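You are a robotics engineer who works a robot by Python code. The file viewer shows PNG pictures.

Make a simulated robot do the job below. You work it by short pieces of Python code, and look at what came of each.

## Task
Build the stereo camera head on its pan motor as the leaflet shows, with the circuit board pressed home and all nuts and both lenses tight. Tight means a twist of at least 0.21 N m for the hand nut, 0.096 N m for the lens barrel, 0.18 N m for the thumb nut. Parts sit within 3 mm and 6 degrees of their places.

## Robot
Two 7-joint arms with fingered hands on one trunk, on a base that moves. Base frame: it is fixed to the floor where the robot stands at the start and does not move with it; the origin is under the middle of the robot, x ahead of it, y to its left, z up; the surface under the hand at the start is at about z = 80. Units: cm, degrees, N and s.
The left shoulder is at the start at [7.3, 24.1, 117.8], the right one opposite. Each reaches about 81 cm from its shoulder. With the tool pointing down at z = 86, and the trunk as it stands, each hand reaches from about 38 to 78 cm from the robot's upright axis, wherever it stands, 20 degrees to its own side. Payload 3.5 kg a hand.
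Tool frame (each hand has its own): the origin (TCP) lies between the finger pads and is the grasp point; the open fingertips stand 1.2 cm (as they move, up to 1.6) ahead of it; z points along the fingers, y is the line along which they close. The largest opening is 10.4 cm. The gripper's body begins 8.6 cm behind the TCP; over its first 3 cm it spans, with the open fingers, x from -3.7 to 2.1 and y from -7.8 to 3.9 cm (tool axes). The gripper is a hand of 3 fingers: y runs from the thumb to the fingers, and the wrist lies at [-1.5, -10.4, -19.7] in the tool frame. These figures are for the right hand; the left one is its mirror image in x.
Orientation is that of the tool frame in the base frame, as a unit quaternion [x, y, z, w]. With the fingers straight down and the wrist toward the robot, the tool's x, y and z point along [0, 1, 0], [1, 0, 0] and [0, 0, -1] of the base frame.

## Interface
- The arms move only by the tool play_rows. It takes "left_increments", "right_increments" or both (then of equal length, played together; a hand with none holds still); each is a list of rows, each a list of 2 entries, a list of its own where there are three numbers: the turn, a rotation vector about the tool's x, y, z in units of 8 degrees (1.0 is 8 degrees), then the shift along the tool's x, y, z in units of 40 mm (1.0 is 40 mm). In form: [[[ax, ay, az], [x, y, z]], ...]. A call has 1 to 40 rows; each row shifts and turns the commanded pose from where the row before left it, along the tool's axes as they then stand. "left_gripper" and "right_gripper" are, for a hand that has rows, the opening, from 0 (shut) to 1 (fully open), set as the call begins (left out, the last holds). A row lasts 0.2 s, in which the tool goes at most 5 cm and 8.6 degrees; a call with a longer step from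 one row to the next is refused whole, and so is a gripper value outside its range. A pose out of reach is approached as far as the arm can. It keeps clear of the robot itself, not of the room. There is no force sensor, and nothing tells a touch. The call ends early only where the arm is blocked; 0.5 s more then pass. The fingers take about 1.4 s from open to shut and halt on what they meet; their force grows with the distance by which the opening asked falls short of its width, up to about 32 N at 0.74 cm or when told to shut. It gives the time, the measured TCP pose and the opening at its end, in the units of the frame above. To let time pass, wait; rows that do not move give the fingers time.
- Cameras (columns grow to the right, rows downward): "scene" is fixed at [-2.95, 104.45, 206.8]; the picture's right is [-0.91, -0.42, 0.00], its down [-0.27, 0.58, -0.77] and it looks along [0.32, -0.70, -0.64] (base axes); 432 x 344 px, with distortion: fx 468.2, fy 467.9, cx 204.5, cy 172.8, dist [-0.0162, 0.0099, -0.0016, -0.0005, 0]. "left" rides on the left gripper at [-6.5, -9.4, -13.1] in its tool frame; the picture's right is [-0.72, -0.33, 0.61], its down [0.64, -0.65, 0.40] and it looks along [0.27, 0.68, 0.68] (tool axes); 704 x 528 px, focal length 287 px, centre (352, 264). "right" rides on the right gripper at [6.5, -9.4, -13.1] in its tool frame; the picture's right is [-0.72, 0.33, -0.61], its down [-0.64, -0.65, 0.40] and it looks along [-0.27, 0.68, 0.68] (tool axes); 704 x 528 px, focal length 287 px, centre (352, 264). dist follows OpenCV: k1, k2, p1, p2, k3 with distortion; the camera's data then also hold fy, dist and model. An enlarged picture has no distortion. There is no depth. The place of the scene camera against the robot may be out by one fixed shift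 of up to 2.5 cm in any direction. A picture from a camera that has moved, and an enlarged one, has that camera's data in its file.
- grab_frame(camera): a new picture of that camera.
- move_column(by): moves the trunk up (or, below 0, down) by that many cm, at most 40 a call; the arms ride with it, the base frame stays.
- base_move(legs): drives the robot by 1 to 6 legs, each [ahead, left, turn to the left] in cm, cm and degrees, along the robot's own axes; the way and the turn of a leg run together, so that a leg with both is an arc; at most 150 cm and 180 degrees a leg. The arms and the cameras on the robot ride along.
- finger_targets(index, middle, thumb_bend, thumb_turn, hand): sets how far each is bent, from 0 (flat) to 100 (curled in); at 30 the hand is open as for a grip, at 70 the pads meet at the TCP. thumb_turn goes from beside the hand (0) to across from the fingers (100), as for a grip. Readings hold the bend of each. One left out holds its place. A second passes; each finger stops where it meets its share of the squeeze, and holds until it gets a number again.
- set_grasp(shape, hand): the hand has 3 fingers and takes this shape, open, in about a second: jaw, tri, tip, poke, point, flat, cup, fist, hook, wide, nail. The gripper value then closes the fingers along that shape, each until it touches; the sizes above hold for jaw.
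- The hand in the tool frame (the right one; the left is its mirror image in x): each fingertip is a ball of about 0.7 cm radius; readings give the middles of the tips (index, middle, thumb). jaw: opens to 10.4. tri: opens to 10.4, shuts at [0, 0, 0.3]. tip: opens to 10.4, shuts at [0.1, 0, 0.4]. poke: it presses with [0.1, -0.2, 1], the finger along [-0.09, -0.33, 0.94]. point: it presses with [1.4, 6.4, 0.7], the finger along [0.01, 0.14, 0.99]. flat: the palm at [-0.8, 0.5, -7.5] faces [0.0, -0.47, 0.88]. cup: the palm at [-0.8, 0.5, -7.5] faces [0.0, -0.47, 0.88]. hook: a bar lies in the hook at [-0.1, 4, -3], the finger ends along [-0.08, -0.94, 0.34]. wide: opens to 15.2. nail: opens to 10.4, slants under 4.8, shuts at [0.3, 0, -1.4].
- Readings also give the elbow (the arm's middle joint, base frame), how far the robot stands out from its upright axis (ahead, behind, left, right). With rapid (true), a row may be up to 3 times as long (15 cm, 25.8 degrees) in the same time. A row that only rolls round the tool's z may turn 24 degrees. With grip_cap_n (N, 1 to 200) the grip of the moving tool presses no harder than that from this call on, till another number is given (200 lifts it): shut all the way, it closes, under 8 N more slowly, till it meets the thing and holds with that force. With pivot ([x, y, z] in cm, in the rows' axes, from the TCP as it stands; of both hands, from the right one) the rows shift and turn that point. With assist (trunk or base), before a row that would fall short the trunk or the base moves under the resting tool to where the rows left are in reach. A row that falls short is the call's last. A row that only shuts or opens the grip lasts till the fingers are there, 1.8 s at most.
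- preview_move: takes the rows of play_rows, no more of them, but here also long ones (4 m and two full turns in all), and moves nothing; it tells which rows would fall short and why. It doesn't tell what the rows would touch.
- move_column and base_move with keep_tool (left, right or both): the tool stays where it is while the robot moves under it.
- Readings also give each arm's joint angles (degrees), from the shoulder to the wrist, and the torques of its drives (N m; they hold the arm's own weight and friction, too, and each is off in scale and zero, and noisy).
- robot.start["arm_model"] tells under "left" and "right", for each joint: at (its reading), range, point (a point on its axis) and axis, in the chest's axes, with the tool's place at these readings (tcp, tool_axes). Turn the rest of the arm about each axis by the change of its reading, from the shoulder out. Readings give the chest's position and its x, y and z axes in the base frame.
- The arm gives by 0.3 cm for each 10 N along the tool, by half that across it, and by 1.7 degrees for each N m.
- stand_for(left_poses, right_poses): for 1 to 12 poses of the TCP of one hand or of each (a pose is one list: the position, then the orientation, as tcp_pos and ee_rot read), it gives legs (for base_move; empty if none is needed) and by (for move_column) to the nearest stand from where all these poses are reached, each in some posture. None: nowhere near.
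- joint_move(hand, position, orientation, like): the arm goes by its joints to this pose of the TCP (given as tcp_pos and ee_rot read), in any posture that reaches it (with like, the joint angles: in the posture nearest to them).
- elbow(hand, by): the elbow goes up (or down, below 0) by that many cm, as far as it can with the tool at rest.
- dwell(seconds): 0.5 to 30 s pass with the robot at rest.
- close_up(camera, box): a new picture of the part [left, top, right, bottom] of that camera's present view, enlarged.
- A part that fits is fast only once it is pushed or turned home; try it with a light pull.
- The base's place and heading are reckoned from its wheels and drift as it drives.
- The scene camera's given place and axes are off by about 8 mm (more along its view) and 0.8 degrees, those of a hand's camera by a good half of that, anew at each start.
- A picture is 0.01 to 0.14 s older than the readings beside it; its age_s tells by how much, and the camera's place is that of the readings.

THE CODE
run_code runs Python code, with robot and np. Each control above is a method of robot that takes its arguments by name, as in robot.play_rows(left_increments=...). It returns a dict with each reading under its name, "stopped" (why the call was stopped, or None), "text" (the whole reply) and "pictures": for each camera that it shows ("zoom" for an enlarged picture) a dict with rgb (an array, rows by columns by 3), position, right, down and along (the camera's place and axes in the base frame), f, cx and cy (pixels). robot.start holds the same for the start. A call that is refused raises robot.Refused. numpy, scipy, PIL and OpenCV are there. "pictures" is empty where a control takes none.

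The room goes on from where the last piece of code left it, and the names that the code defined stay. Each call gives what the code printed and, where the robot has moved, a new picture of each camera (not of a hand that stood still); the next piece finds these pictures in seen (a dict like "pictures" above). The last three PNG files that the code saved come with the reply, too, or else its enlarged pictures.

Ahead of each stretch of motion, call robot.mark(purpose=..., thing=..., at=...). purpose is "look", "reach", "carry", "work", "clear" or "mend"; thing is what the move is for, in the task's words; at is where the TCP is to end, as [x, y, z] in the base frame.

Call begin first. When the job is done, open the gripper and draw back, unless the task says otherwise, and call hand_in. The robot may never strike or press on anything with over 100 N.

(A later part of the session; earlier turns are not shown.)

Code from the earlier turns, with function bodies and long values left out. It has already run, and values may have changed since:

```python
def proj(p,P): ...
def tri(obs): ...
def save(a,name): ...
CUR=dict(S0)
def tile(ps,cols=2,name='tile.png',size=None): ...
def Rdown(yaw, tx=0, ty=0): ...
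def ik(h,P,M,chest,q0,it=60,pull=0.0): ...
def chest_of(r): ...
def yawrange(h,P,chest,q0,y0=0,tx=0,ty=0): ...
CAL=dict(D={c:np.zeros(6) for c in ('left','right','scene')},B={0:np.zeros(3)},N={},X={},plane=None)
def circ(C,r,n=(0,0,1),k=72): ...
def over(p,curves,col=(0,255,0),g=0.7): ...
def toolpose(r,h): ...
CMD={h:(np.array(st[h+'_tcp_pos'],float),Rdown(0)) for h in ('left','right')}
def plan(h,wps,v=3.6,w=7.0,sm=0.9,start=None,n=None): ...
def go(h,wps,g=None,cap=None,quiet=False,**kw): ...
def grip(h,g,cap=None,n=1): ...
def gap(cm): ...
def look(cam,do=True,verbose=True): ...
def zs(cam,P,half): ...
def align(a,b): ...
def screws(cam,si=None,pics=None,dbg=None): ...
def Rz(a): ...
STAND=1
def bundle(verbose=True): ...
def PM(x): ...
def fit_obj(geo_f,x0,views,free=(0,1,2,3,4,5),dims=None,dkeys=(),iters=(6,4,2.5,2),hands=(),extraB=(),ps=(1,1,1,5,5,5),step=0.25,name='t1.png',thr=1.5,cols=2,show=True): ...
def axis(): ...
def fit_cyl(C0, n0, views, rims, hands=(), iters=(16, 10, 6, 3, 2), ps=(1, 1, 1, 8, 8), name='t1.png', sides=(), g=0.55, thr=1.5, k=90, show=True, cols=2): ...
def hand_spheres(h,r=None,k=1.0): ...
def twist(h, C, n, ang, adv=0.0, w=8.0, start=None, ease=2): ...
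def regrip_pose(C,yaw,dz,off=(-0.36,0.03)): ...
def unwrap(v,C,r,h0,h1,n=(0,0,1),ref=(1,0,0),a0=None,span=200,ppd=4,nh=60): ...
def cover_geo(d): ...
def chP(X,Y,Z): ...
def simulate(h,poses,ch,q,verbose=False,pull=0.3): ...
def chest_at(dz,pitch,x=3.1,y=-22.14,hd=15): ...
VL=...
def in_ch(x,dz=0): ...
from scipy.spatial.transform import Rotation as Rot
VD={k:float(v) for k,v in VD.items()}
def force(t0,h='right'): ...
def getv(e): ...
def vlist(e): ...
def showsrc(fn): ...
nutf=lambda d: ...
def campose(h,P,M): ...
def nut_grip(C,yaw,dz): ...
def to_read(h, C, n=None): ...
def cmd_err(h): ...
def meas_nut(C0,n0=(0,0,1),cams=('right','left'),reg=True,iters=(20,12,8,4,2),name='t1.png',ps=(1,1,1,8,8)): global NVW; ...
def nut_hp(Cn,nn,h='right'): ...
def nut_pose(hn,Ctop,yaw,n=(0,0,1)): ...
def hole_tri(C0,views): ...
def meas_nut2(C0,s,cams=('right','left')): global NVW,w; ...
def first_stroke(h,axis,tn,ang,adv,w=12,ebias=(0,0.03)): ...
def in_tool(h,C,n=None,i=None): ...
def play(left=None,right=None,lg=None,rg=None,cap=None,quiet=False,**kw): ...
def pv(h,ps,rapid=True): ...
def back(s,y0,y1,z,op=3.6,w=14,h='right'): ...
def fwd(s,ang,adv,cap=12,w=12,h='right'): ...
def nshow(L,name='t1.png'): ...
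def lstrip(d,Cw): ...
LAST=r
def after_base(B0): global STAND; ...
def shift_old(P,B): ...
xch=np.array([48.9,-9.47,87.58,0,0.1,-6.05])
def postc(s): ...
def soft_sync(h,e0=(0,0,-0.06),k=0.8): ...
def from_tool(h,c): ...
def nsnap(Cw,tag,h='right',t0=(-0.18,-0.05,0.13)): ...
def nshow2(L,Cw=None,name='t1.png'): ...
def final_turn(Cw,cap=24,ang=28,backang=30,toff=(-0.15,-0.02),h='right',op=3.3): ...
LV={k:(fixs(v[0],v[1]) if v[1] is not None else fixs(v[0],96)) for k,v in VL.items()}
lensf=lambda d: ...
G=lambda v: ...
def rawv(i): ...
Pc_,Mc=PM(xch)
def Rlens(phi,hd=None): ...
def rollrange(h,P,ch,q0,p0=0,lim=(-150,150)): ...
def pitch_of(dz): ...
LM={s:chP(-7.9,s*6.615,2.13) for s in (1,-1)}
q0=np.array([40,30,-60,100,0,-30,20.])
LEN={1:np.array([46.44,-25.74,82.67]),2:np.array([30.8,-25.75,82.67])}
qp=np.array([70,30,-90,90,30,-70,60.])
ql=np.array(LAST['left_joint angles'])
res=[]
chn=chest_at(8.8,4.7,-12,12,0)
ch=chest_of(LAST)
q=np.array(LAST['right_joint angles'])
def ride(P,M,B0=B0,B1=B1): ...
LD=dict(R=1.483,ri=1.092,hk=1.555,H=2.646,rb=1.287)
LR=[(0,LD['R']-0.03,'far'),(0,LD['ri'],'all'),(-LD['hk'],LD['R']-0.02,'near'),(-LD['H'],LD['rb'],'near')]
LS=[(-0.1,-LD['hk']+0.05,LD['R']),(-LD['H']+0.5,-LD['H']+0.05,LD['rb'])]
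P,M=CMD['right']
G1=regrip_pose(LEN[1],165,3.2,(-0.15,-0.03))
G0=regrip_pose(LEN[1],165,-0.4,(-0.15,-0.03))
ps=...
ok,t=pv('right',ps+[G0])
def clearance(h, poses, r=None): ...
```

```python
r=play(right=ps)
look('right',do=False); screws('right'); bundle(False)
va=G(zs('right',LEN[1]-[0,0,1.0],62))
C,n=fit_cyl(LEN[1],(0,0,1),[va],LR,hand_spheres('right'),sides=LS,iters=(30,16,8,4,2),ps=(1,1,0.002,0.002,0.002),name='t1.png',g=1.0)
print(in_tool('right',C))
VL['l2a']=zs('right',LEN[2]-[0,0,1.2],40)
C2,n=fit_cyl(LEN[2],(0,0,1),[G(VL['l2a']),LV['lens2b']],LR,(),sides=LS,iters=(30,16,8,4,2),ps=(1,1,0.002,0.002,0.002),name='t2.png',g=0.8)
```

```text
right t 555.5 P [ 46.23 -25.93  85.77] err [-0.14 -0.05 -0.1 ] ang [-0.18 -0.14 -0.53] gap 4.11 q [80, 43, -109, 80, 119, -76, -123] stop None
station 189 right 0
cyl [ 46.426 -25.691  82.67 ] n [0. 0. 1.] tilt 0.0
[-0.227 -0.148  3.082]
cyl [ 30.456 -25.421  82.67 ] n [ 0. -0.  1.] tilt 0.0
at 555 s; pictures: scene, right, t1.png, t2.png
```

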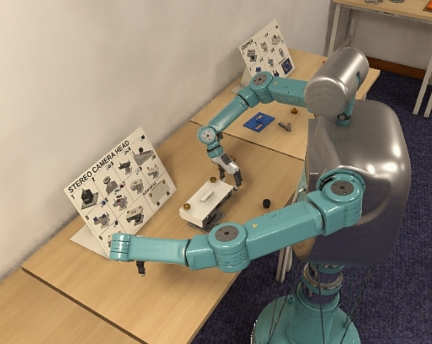

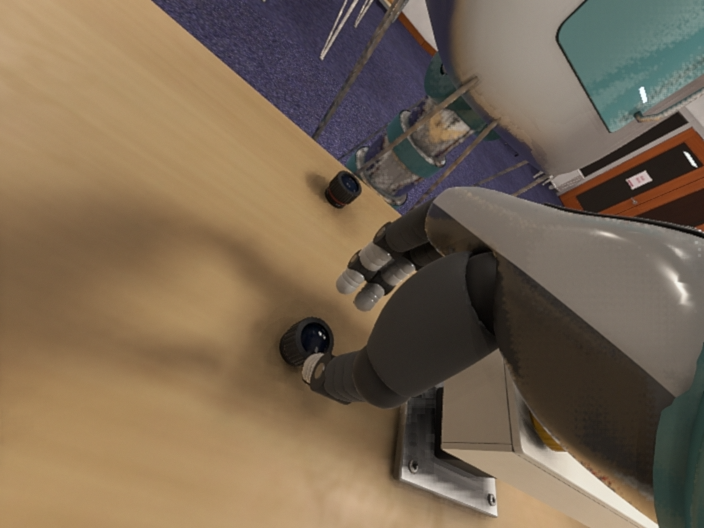

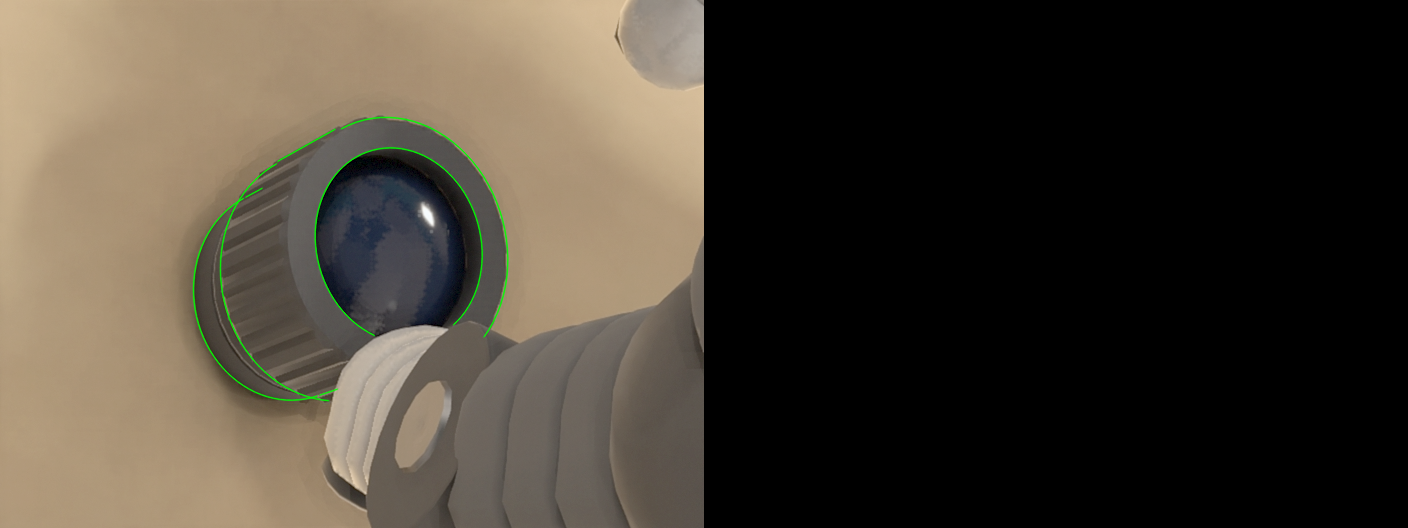

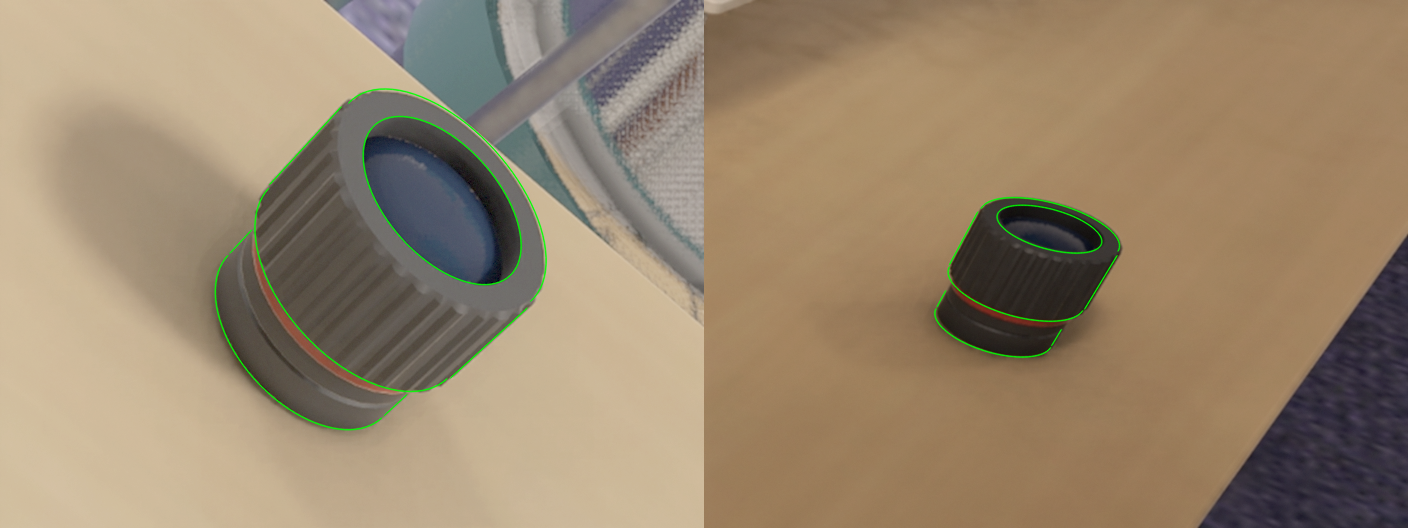

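```python
LEN[2]=C2.copy()
P,M=CMD['right']; Pg=P+M@np.array([-0.08,-0.10,3.5])
r=go('right',[(Pg+np.array([0,0,1.2]),M,1.4,3),(Pg,M,0.6,3)],cap=12)
r=grip('right',0.0,cap=12)
robot.mark(purpose='carry',thing='lens',at=[float(v) for v in LM[1]])
if 1.9<LAST['right_finger_gap']<3.0:
    ps=plan('right',[(Pg+np.array([0,0,0.8]),M,0.6,2),(Pg+np.array([-0.5,-0.3,8]),M,3.0,3),(np.array([44.5,-25.5,98.0]),M,3.0,3)])
    ok,t=pv('right',ps); print(t,clearance('right',ps))
    r=play(right=ps); print(LAST['right_fingertips'])
    look('right',do=False); bundle(False)
    C0=from_tool('right',[-0.15,-0.05,-0.42]); va=G(zs('right',C0-[0,0,1.0],62))
    C,n=fit_cyl(C0,(0,0,1),[va],LR,hand_spheres('right'),sides=LS,iters=(20,12,8,4,2),ps=(0.3,0.3,0.3,5,5),name='t1.png',g=1.0)
    print(in_tool('right',C,n))
```

```text
right t 556.9 P [ 46.34 -25.94  82.3 ] err [-0.15 -0.11 -0.07] ang [-0.18 -0.14 -0.53] gap 4.11 q [76, 40, -110, 74, 119, -74, -127] stop None
right t 558.2 P [ 46.33 -25.92  82.25] err [-0.16 -0.09 -0.12] ang [-0.18 -0.14 -0.53] gap 2.48 q [76, 40, -110, 74, 119, -74, -127] stop None
  tips [[0.62, 1.6, 0.38], [-1.03, 1.62, 0.4], [0.06, -2.27, 0.3]] bend [62.0, 62.0, 58.0, 100.0]
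every row is in reach
right fingertips at the last pose, as now bent (base frame): [[42.7, -25.6, 97.5], [43.1, -24.0, 97.5], [46.6, -26.1, 97.6]] [2.8 2.8 3.2 3.6 3.9 4.1 4.6 5.4 5.9]
right t 560.5 P [ 44.32 -25.56  98.02] err [-0.18 -0.06  0.02] ang [-0.27 -0.21 -0.53] gap 2.19 q [94, 52, -106, 98, 123, -84, -110] stop None
[[0.67, 1.62, 0.38], [-1.22, 1.58, 0.35], [-0.11, -2.1, 0.33]]
station 190 right 0
cyl [ 44.532 -25.342  98.409] n [0.006 0.021 1.   ] tilt 1.3
(array([-0.249, -0.137, -0.425]), array([-0.018, -0.006, -1.   ]))
at 561 s; pictures: scene, right, t1.png
```

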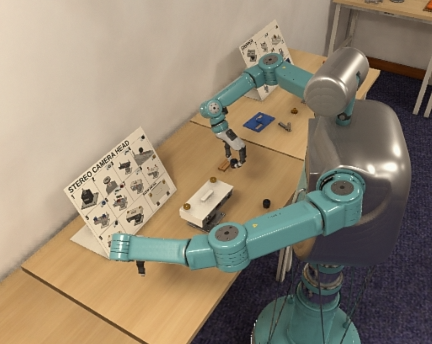

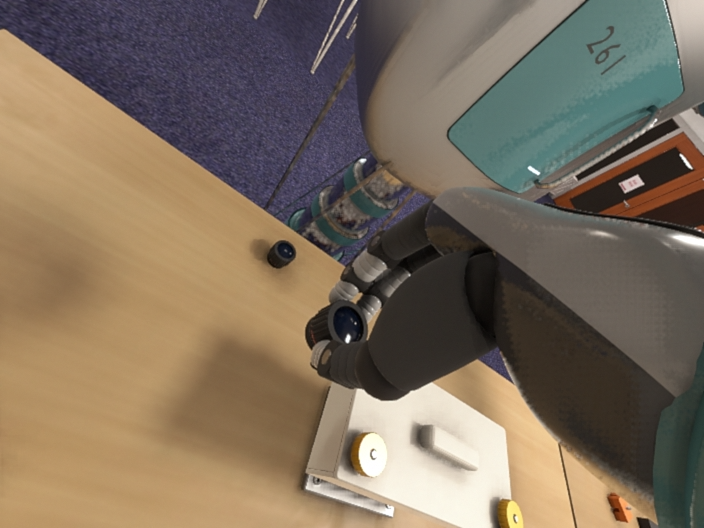

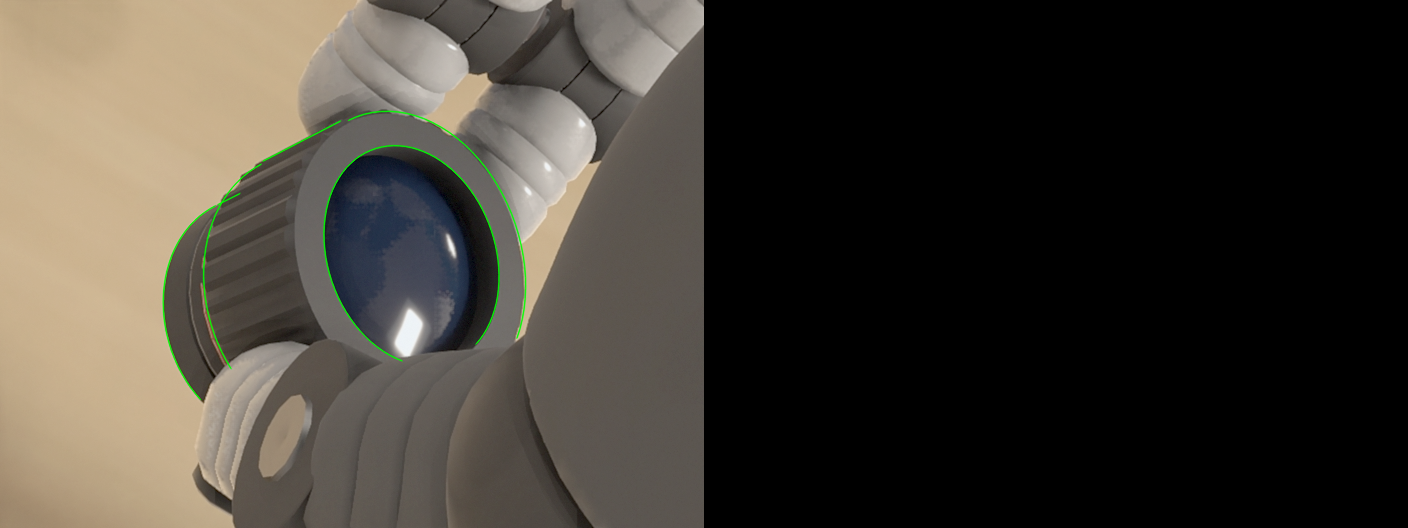

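```python
hl_=in_tool('right',C,n)
E0={h:(cmd_err(h),toolpose(LAST,h)[1]@CMD[h][1].T) for h in ('left','right')}
B0=np.array(LAST['robot x, y, heading']); print(B0)
r=robot.base_move(legs=[[-11.8,24.7,-15]]); LAST=r
print(r['stopped'],r['robot x, y, heading'],r['right_tcp_pos'],r['left_tcp_pos'],r['right_fingertips'],r['time'])
STAND+=1; CAL['B'][STAND]=np.zeros(3)
for h in ('left','right'):
    Pt,Mt=toolpose(LAST,h)
    M0=CMD[h][1]; rv=Rot.from_matrix(Mt@M0.T).as_rotvec()
    CMD[h]=(Pt-np.array([0,0,-0.1]),Rz(np.degrees(rv[2]))@M0); print(h,np.degrees(rv))
for c in ('left','right'): look(c,do=False)
```

```text
[  2.9  -10.86  15.3 ]
None [-11.99, 11.47, -0.3] [24.09, -12.84, 97.97] [45.78, 38.89, 96.8] [[0.67, 1.62, 0.38], [-1.09, 1.65, 0.32], [0.03, -2.16, 0.3]] 562.8
left [  0.021  -0.075 -14.888]
right [ -0.505  -0.098 -15.666]
station 191 left 51
station 192 right 0
at 563 s; pictures: scene, right, left, 2236_zoom.png, 2237_zoom.png
```

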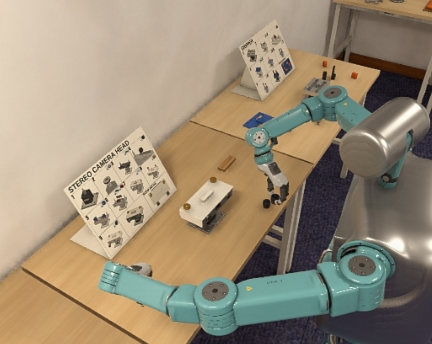

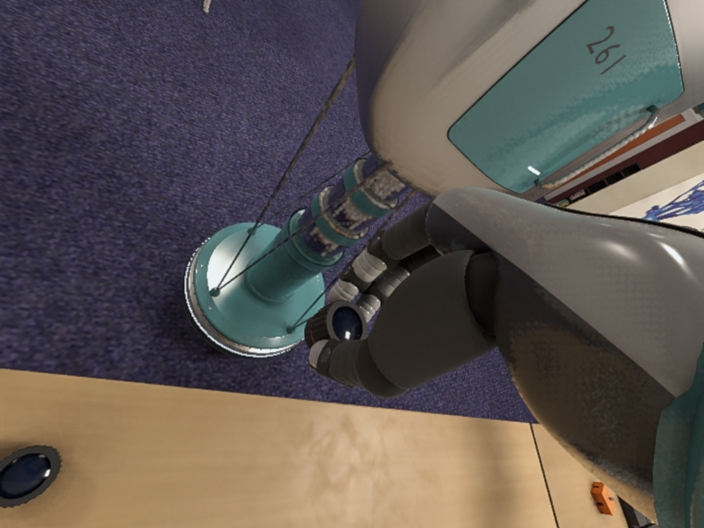

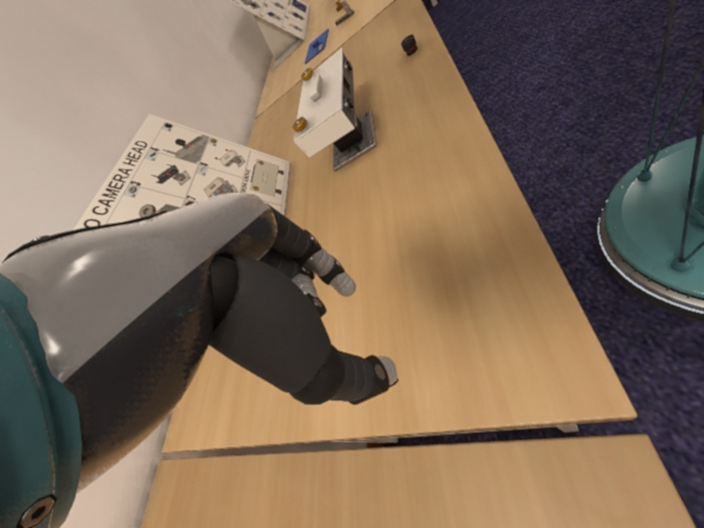

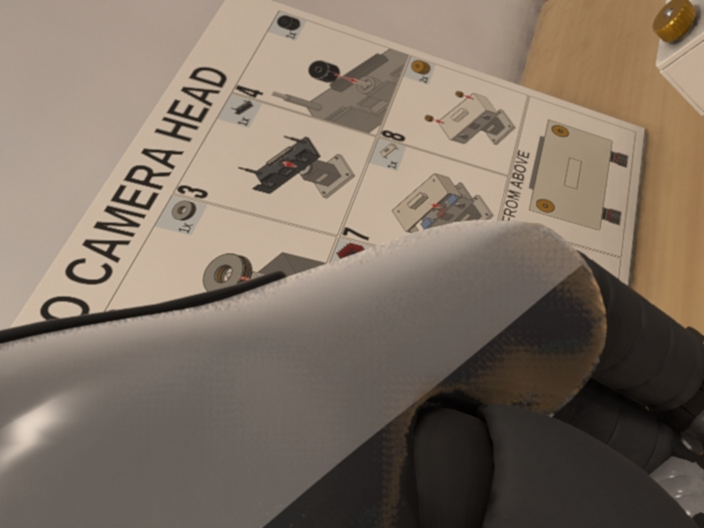

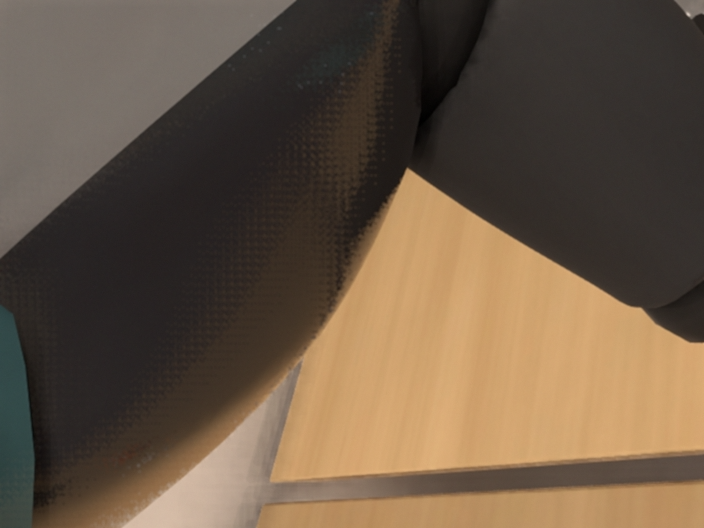

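```python
bundle(False); print(screws('left')); bundle(True)
Bs=CAL['B'][STAND-1]
xch=np.r_[shift_old(xch[:3],Bs),0,0.1,xch[5]+Bs[2]]; Pc_,Mc=PM(xch); LEN[2]=shift_old(LEN[2],Bs); print(xch,LEN[2])
def lens_pose(hl,Crear,phi,ax=None):
    # hl: (front centre, outward axis) in the tool frame; Crear: where the rear centre is to be
    ax=Mc[:,0]*np.array([1,1,0]) if ax is None else ax; ax=ax/np.linalg.norm(ax)
    M=Rlens(phi); M=align(M@(-hl[1]),ax)@M
    return np.array(Crear)-M@(hl[0]-LD['H']*hl[1]),M
MT=lambda s,X=-6.09: chP(X,s*6.615,2.13)
gB=lens_pose(hl_,MT(1,-6.09-1.0),-30); gA=lens_pose(hl_,MT(1,-6.09-5.0)+[0,-0.5,1.0],-28)
ps=plan('right',[(gA[0],gA[1],3.0,7),(gB[0],gB[1],1.2,4)])
print(len(ps),pv('right',ps)[1],clearance('right',ps))
print(simulate('right',ps,chest_of(LAST),np.array(LAST['right_joint angles']),verbose=True))
for Pl,yw in (([44,21,89.5],-75),([42,21,89.5],-75),([42,22,89.5],-68)):
    pl_=plan('left',[(np.array(Pl,float),Rdown(yw),2.0,3)]); c=campose('left',*pl_[-1])
    print(Pl,pv('left',pl_)[1][:150],np.round(c['position'],1),[np.round(proj(c,MT(s))).tolist() for s in (1,-1)],[np.round(proj(c,np.array(p_))).tolist() for p_ in ([68,-20,85],[72,10,85],[78,-20,100])])
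```

```text
3
left [-0.023 -0.13  -0.003 -0.293 -0.181  0.026] +- [0.02 0.01 0.02 0.02 0.02 0.02]
right [ 0.312  0.004  0.678  0.025 -0.075  0.095] +- [0.02 0.01 0.02 0.02 0.02 0.02]
scene [ 0.174 -0.733 -0.252  0.15  -0.037  0.623] +- [0.15 0.08 0.08 0.02 0.07 0.06]
B {0: array([-0.053,  0.177,  0.054]), 1: array([-0.009,  0.055, -0.07 ]), 2: array([ 0.018,  0.016, -0.12 ]), 3: array([0., 0., 0.])} plane [71.202  0.107  0.58 ]
191 left 54 rms 0.79 N [-0.01  -0.008 -0.013 -0.03  -0.014  0.022] {}
{'stud': [48.92, -9.39, 90.58], 'scrFL': [53.44, -5.05, 81.08], 'plFL': [54.53, -4.19, 80.63], 'bear': [51.65, 17.67, 80.82], 'scrFR': [52.12, -14.76, 81.08], 'scrNR': [44.39, -13.72, 81.08], 'c_postN': [61.51, -28.12, 85.52], 'c_postF': [78.68, -29.81, 85.44], 'c_h1': [70.76, -30.76, 81.36], 'c_h2': [70.61, -32.02, 81.37], 'c_h3': [69.05, -31.88, 81.36], 'c_h4': [69.19, -30.68, 81.28], 'c_pNR': [60.31, -26.44, 80.47], 'c_tnF': [72.85, -41.52, 81.2], 'c_sNR': [65.7, -27.6, 81.38], 'c_sFR': [74.74, -28.45, 81.44], 'scrNL': [45.71, -4.0, 81.08]}
[48.919 -9.452 87.58   0.     0.1   -9.27 ] [ 30.442 -25.364  82.67 ]
20 every row is in reach
right fingertips at the last pose, as now bent (base frame): [[41.0, -3.3, 88.5], [41.2, -1.8, 87.6], [41.3, -0.8, 91.3]] [15.  14.6 14.  13.3 12.5 11.8 11.  10.4  9.7  9.   8.4  7.8  7.3  6.7
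  6.1  5.3  4.2  3.1  2.3  2. ]
0 [ 24. -13.  98.] [  92.   52. -104.   99.  120.  -84. -108.] 0.0 elbow [ 14. -34. 125.] wrist [ 34. -16. 118.]
4 [ 28. -10.  96.] [  91.   44. -102.  110.   94.  -81.  -95.] 0.0 elbow [ 16. -31. 125.] wrist [ 30.  -8. 118.]
8 [31. -7. 94.] [  89.   32. -109.  114.   65.  -85.  -81.] 0.0 elbow [ 20. -26. 123.] wrist [ 24.   0. 114.]
12 [35. -4. 92.] [  82.   17. -119.  108.   37.  -95.  -73.] 0.0 elbow [ 21. -19. 119.] wrist [ 20.   6. 106.]
16 [39. -2. 90.] [  73.   11. -122.   94.   18.  -98.  -79.] 0.0 elbow [ 20. -16. 115.] wrist [20.  7. 99.]
(np.float64(0.0), array([78., 34., 24., 30., 44., 16., 64.]), array([  68.804,   12.246, -115.655,   88.011,   12.961,  -95.32 ,
        -86.718]))
[44, 21, 89.5] every row is in reach
left fingertips at the last pose, as now bent (base frame): [[44.8, 17.9, 89.0], [44.7, 21.5, 94.1], [43.2, 24.0, 89.1]] [ 35.3  28.4 102.6] [[324.0, 122.0], [329.0, 60.0]] [[241.0, 177.0], [201.0, 330.0], [128.0, 157.0]]
[42, 21, 89.5] every row is in reach
left fingertips at the last pose, as now bent (base frame): [[42.8, 17.9, 89.0], [42.7, 21.5, 94.1], [41.2, 24.0, 89.1]] [ 33.3  28.4 102.6] [[311.0, 134.0], [317.0, 72.0]] [[234.0, 183.0], [193.0, 335.0], [123.0, 164.0]]
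[42, 22, 89.5] every row is in reach
left fingertips at the last pose, as now bent (base frame): [[43.1, 19.0, 89.0], [42.6, 22.6, 94.1], [40.8, 24.9, 89.1]] [ 32.5  28.3 102.6] [[330.0, 111.0], [343.0, 43.0]] [[253.0, 154.0], [206.0, 302.0], [146.0, 129.0]]
at 563 s; pictures: scene, 2241_zoom.png, 2242_zoom.png, 2243_zoom.png
```

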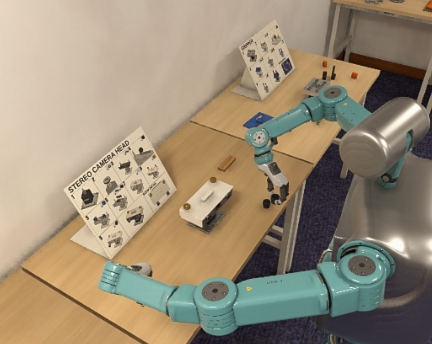

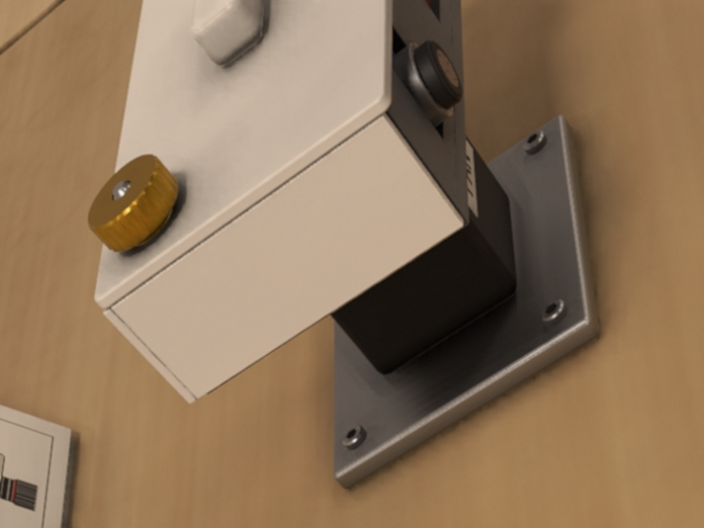

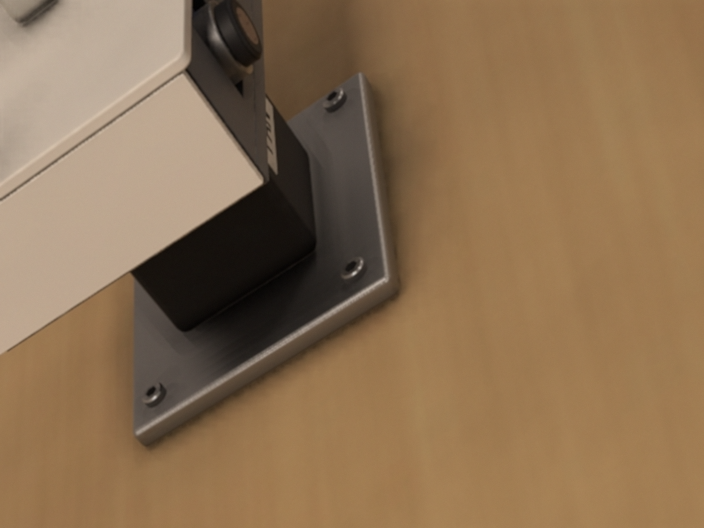

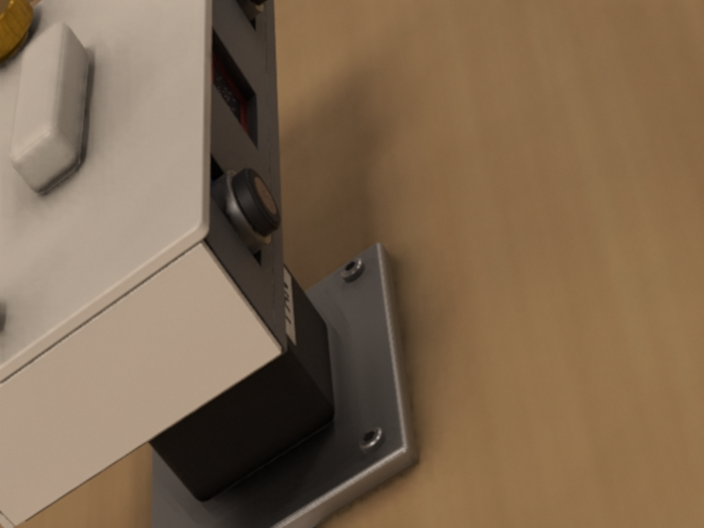

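```python
xch[:2]=[48.89,-9.37]; Pc_,Mc=PM(xch)
gB=lens_pose(hl_,MT(1,-6.09-2.5),-30); gA=lens_pose(hl_,MT(1,-6.09-6.0)+[0,-0.5,0.8],-28)
ps=plan('right',[(gA[0],gA[1],3.0,7),(gB[0],gB[1],1.2,4)])
pl_=plan('left',[(np.array([44,21,89.5]),Rdown(-75),2.0,3)])
r=play(right=ps,left=pl_); print(LAST['right_fingertips'])
for c in ('left','right'): look(c,do=False); screws(c)
bundle(False)
vs_=[zs('right',chP(-3,0,3),230),zs('left',chP(-3,3,2.5),110)]
xcov=np.r_[chP(0,0,4.24),0,0.1,xch[5]]
xcov=fit_obj(cover_geo,xcov,vs_,dims=VD,iters=(10,6,4,2),hands=hand_spheres('right',k=1.15)+[(from_tool('right',[0,0,1]),2.0)],name='t1.png',ps=(0.3,0.3,0.3,0.2,0.2,2)); in_ch(xcov)
```

```text
left t 567.6 P [44.05 21.05 89.38] err [ 0.05  0.05 -0.12] ang [ 0.26 -0.2  -0.05] gap 4.75 q [81, 23, -103, 60, 120, -42, -56] stop None
right t 567.6 P [39.2  -1.7  89.71] err [-0.05 -0.33 -0.02] ang [-0.24 -0.06 -0.24] gap 1.93 q [74, 9, -124, 90, 20, -96, -79] stop None
[[0.56, 1.63, 0.37], [-1.1, 1.74, 0.38], [-0.04, -2.02, 0.29]]
station 193 left 26
station 194 right 67
pose [48.7  -9.41 91.79 -0.01 -0.13 -9.35] {}
in chassis [-0.19 -0.07  4.21 -0.01 -0.23 -0.08]
at 568 s; pictures: scene, right, left, t1.png
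```

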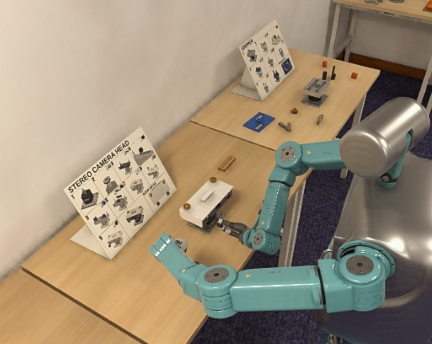

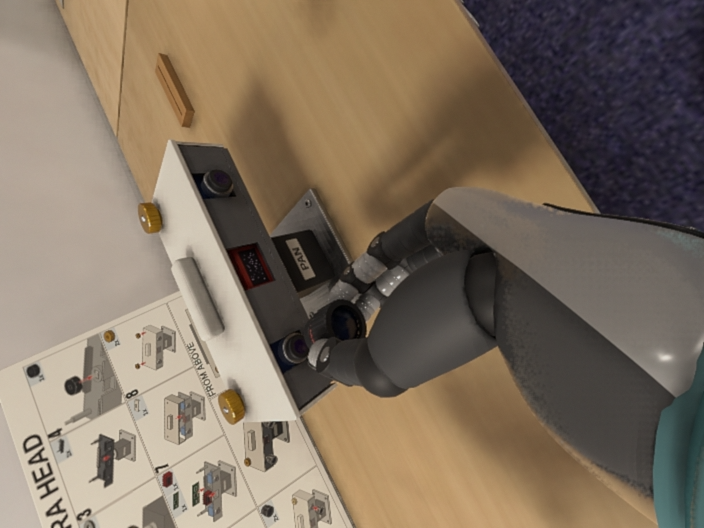

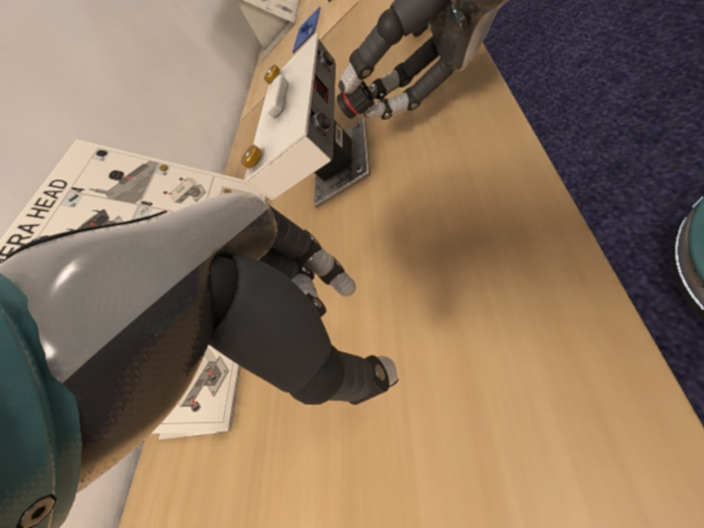

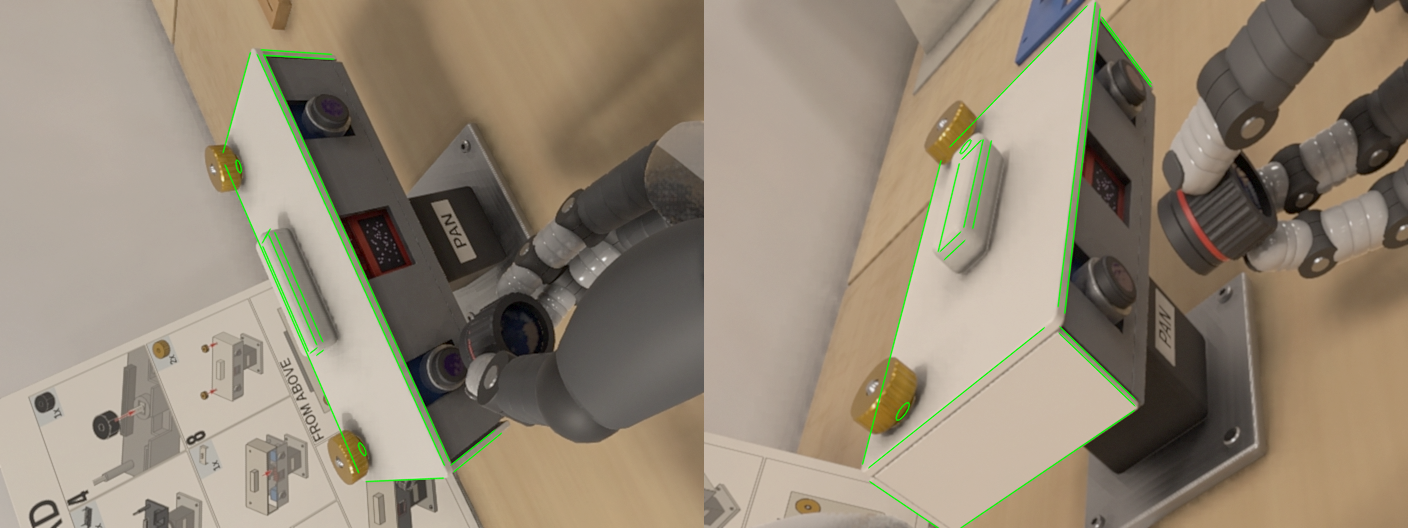

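```python
xch[5]=-9.33; Pc_,Mc=PM(xch); AXV=Mc[:,0]*np.array([1,1,0]); AXV/=np.linalg.norm(AXV)
mv={s:[G(zs(c,MT(s,-5.8),700/np.linalg.norm(CUR[c]['position']-MT(s)))) for c in ('right','left')] for s in (1,-1)}
def mountc(C): return [circ(C,0.8,AXV),circ(C,0.5,AXV),circ(C+0.54*AXV,0.8,AXV),circ(C+0.54*AXV,1.0,AXV)]
tile([over(v,mountc(MT(s)),g=0.8) for s in (1,-1) for v in mv[s]],2,'t1.png')
tile([v for s in (1,-1) for v in mv[s]],2,'t2.png')
```

```text
at 568 s; pictures: t1.png, t2.png
```

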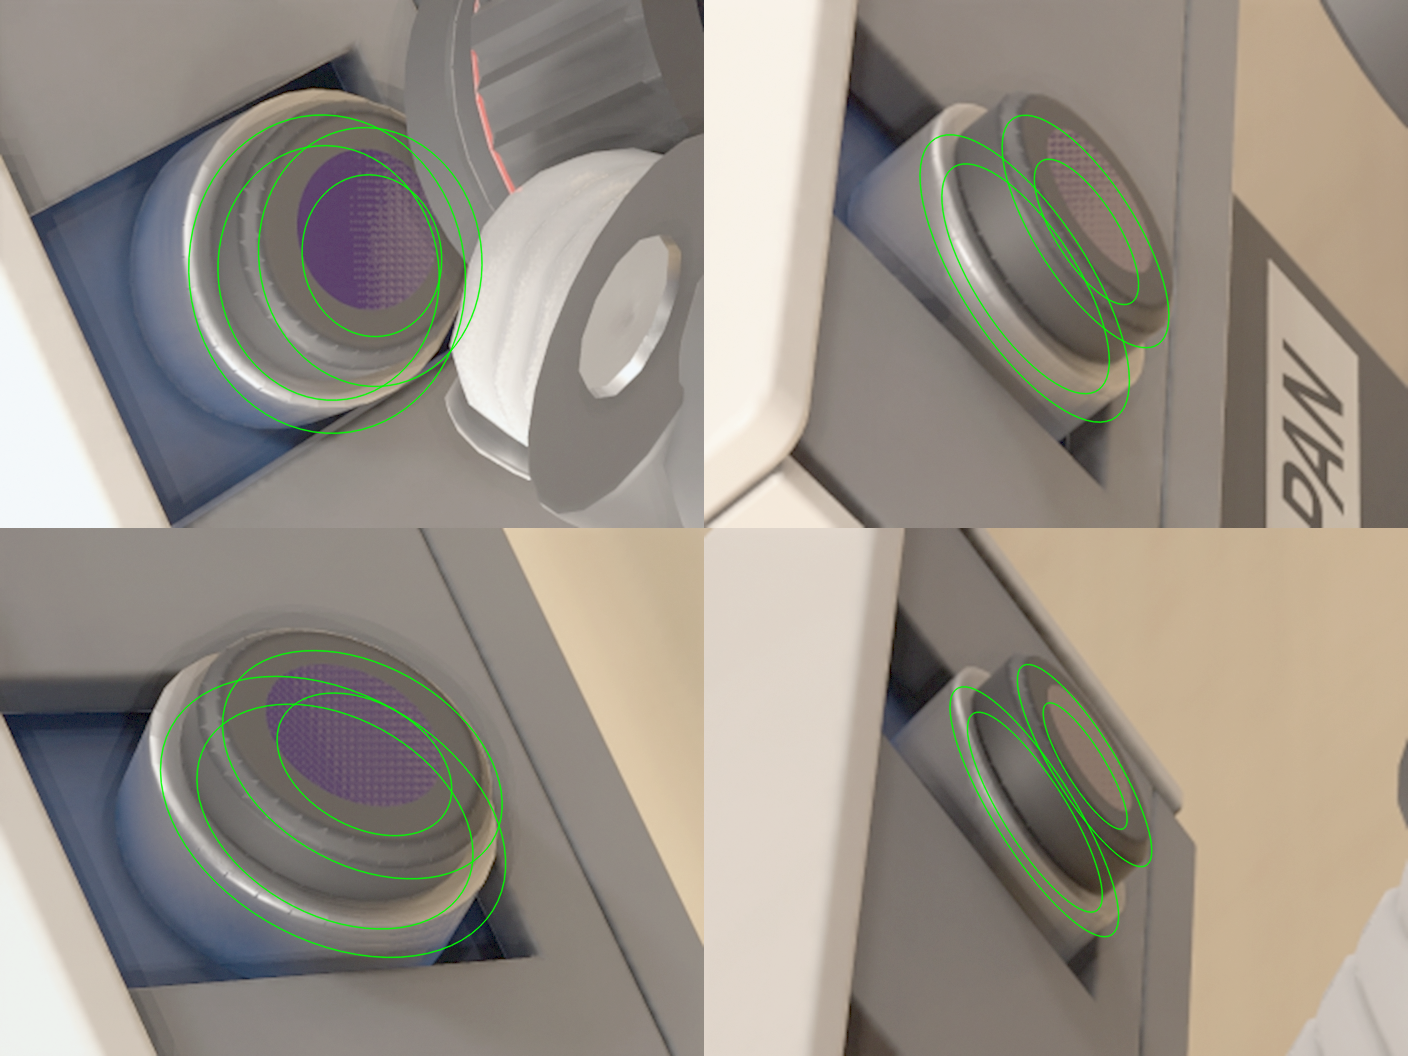

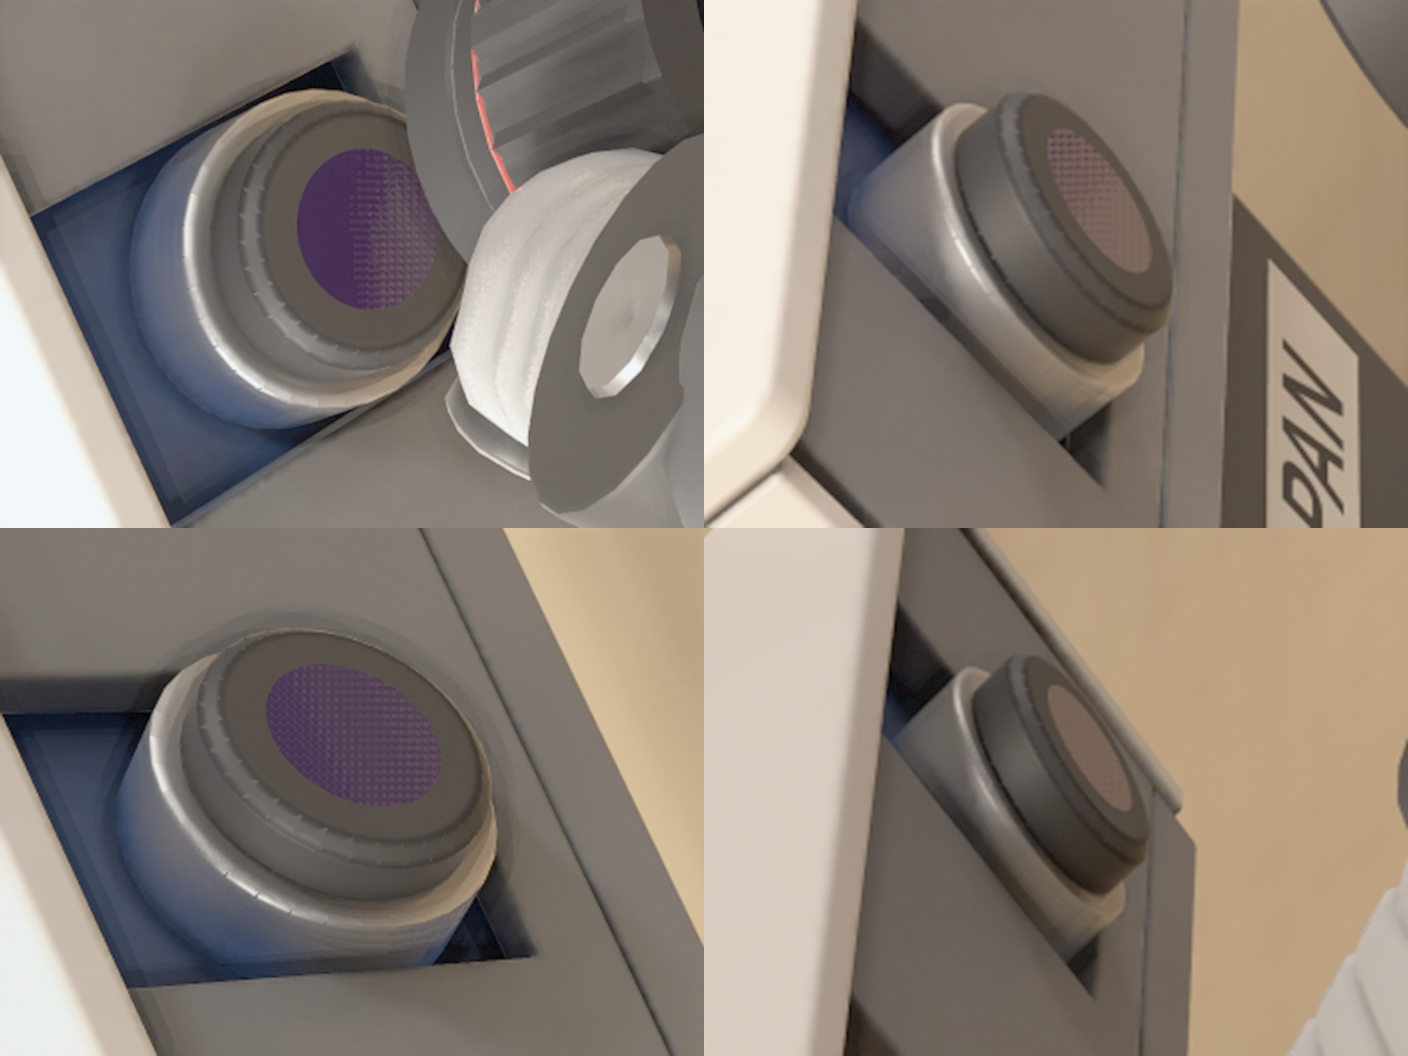

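```python
for f in (fit_cyl, zs, G, look, screws, bundle, Rlens, lens_pose, MT, twist, play, plan, go, pv, soft_sync, cmd_err, force, in_tool, from_tool, over, tile, save, circ, tri, unwrap, clearance, rollrange):
    try:
        showsrc(f)
    except Exception as e:
        print(f, e)
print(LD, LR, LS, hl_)
```

```text
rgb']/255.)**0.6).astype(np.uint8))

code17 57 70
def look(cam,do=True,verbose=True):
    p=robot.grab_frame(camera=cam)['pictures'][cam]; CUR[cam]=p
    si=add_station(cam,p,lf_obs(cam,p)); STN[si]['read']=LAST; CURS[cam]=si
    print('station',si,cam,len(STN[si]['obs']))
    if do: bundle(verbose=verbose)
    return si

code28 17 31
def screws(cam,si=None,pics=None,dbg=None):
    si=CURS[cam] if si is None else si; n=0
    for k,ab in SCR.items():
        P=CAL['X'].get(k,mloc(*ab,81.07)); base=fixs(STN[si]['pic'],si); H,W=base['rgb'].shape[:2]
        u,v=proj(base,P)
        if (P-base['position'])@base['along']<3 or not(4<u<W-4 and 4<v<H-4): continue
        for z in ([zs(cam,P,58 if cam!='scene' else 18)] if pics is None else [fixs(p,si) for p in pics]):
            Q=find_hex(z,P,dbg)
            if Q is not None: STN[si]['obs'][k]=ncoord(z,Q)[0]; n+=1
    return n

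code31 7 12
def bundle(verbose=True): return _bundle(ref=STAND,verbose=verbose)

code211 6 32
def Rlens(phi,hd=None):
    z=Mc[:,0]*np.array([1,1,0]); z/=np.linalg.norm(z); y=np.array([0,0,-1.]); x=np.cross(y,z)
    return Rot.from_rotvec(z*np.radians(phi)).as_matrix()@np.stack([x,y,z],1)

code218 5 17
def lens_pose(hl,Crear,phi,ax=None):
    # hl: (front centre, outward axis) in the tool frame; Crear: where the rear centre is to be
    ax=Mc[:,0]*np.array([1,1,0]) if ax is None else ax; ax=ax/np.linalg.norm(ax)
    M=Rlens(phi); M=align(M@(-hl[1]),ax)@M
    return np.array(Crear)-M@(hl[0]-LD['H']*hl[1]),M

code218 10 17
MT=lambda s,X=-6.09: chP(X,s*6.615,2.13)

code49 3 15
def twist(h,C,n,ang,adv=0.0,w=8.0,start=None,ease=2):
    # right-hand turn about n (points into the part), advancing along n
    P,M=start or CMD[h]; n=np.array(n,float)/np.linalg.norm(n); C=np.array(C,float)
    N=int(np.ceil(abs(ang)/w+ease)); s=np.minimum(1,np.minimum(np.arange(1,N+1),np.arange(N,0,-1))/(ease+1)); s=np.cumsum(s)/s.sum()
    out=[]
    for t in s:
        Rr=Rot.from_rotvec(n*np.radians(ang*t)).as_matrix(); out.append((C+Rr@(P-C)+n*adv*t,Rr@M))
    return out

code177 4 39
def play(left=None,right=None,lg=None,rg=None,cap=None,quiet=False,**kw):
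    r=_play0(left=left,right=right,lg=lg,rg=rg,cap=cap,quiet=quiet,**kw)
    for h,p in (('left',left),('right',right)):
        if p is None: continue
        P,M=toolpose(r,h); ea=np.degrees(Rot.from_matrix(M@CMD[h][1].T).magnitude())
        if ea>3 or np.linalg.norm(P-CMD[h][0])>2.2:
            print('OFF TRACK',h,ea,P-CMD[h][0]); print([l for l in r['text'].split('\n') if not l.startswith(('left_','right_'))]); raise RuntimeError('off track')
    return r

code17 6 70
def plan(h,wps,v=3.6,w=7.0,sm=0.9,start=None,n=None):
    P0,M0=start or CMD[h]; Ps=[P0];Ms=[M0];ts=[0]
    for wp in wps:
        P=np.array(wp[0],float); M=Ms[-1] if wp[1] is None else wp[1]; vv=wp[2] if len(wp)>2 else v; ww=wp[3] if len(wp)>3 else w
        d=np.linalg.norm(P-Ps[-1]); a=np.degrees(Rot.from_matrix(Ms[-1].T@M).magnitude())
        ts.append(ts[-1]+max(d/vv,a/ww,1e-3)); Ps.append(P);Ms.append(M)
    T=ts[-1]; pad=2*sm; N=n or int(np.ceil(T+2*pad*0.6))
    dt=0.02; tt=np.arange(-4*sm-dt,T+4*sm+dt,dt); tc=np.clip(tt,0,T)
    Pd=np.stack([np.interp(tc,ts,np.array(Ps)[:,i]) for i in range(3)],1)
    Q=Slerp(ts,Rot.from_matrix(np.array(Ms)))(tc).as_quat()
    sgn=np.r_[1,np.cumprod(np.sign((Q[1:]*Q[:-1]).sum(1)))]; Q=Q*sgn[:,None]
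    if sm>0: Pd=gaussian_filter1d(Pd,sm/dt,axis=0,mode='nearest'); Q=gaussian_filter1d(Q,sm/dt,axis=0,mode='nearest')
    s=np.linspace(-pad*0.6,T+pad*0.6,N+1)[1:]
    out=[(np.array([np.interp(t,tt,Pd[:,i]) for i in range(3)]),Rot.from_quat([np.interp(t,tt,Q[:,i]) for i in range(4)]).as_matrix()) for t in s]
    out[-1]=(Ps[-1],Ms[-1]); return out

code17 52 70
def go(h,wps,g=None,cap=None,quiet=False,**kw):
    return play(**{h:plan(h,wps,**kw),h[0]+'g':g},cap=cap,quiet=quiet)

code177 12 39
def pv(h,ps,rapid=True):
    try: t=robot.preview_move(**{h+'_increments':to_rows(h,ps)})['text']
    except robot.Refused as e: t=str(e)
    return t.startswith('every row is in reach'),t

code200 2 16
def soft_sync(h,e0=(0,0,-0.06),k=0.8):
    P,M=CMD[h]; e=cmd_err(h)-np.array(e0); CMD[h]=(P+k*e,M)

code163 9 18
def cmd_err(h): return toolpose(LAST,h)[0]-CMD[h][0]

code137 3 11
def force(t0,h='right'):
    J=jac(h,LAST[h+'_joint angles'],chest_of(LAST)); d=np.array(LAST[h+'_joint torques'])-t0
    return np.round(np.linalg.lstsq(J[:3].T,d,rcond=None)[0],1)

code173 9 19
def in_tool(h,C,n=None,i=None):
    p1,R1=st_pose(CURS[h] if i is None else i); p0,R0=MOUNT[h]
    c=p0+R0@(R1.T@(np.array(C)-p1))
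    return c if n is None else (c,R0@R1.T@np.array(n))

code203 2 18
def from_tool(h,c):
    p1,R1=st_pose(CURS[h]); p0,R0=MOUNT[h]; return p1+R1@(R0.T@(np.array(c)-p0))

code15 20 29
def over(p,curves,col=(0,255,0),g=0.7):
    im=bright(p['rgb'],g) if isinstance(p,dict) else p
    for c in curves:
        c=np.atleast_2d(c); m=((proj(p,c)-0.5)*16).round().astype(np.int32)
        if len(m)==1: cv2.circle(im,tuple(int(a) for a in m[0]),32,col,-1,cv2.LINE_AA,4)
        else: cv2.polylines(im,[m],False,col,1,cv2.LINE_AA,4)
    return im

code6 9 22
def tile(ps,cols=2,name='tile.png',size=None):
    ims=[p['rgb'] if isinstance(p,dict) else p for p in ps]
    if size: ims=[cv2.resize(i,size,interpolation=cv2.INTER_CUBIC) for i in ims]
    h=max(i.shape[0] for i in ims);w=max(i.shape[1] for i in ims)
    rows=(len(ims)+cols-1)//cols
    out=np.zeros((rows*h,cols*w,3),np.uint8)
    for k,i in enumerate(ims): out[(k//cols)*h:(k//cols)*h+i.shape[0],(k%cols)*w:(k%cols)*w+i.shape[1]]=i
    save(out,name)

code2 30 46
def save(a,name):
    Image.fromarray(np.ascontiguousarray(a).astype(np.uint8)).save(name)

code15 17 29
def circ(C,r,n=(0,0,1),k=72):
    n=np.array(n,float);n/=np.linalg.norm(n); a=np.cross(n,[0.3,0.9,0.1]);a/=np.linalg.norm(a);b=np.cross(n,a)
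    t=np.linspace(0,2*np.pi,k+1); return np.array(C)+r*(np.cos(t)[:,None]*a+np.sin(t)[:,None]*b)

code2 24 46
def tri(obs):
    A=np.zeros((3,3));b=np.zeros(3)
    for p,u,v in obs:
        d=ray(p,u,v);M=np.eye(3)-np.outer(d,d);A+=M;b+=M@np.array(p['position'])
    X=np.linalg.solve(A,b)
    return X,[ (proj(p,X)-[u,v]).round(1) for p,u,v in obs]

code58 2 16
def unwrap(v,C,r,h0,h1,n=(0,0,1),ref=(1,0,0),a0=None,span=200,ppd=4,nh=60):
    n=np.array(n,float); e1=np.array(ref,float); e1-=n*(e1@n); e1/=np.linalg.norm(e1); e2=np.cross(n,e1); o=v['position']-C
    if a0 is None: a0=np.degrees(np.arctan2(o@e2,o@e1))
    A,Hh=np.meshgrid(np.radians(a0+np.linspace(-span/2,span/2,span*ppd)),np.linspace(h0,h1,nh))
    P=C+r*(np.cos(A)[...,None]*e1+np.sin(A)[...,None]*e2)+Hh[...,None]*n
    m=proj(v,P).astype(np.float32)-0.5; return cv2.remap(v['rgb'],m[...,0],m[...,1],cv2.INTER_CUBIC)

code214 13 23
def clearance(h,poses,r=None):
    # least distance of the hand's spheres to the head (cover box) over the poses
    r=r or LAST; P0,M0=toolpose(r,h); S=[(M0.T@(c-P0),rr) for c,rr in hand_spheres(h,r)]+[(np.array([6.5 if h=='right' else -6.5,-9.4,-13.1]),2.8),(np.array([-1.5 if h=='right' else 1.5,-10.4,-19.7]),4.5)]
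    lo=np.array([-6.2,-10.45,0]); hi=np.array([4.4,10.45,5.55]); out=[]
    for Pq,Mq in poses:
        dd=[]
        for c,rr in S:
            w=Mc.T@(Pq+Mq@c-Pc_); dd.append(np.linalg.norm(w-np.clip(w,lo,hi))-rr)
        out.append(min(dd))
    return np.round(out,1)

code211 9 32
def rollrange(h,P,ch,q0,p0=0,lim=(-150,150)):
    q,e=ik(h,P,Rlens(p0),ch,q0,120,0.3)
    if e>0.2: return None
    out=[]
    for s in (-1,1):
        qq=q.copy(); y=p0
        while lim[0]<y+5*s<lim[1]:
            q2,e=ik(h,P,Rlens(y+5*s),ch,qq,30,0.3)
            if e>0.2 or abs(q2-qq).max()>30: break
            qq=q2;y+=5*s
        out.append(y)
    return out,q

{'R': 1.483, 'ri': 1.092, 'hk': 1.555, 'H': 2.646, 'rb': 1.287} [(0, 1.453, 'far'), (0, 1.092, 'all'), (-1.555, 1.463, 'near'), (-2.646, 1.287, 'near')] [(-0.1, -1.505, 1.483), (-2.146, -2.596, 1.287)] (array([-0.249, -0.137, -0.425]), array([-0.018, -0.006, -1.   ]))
at 568 s; pictures: none, as the robot has not moved
```

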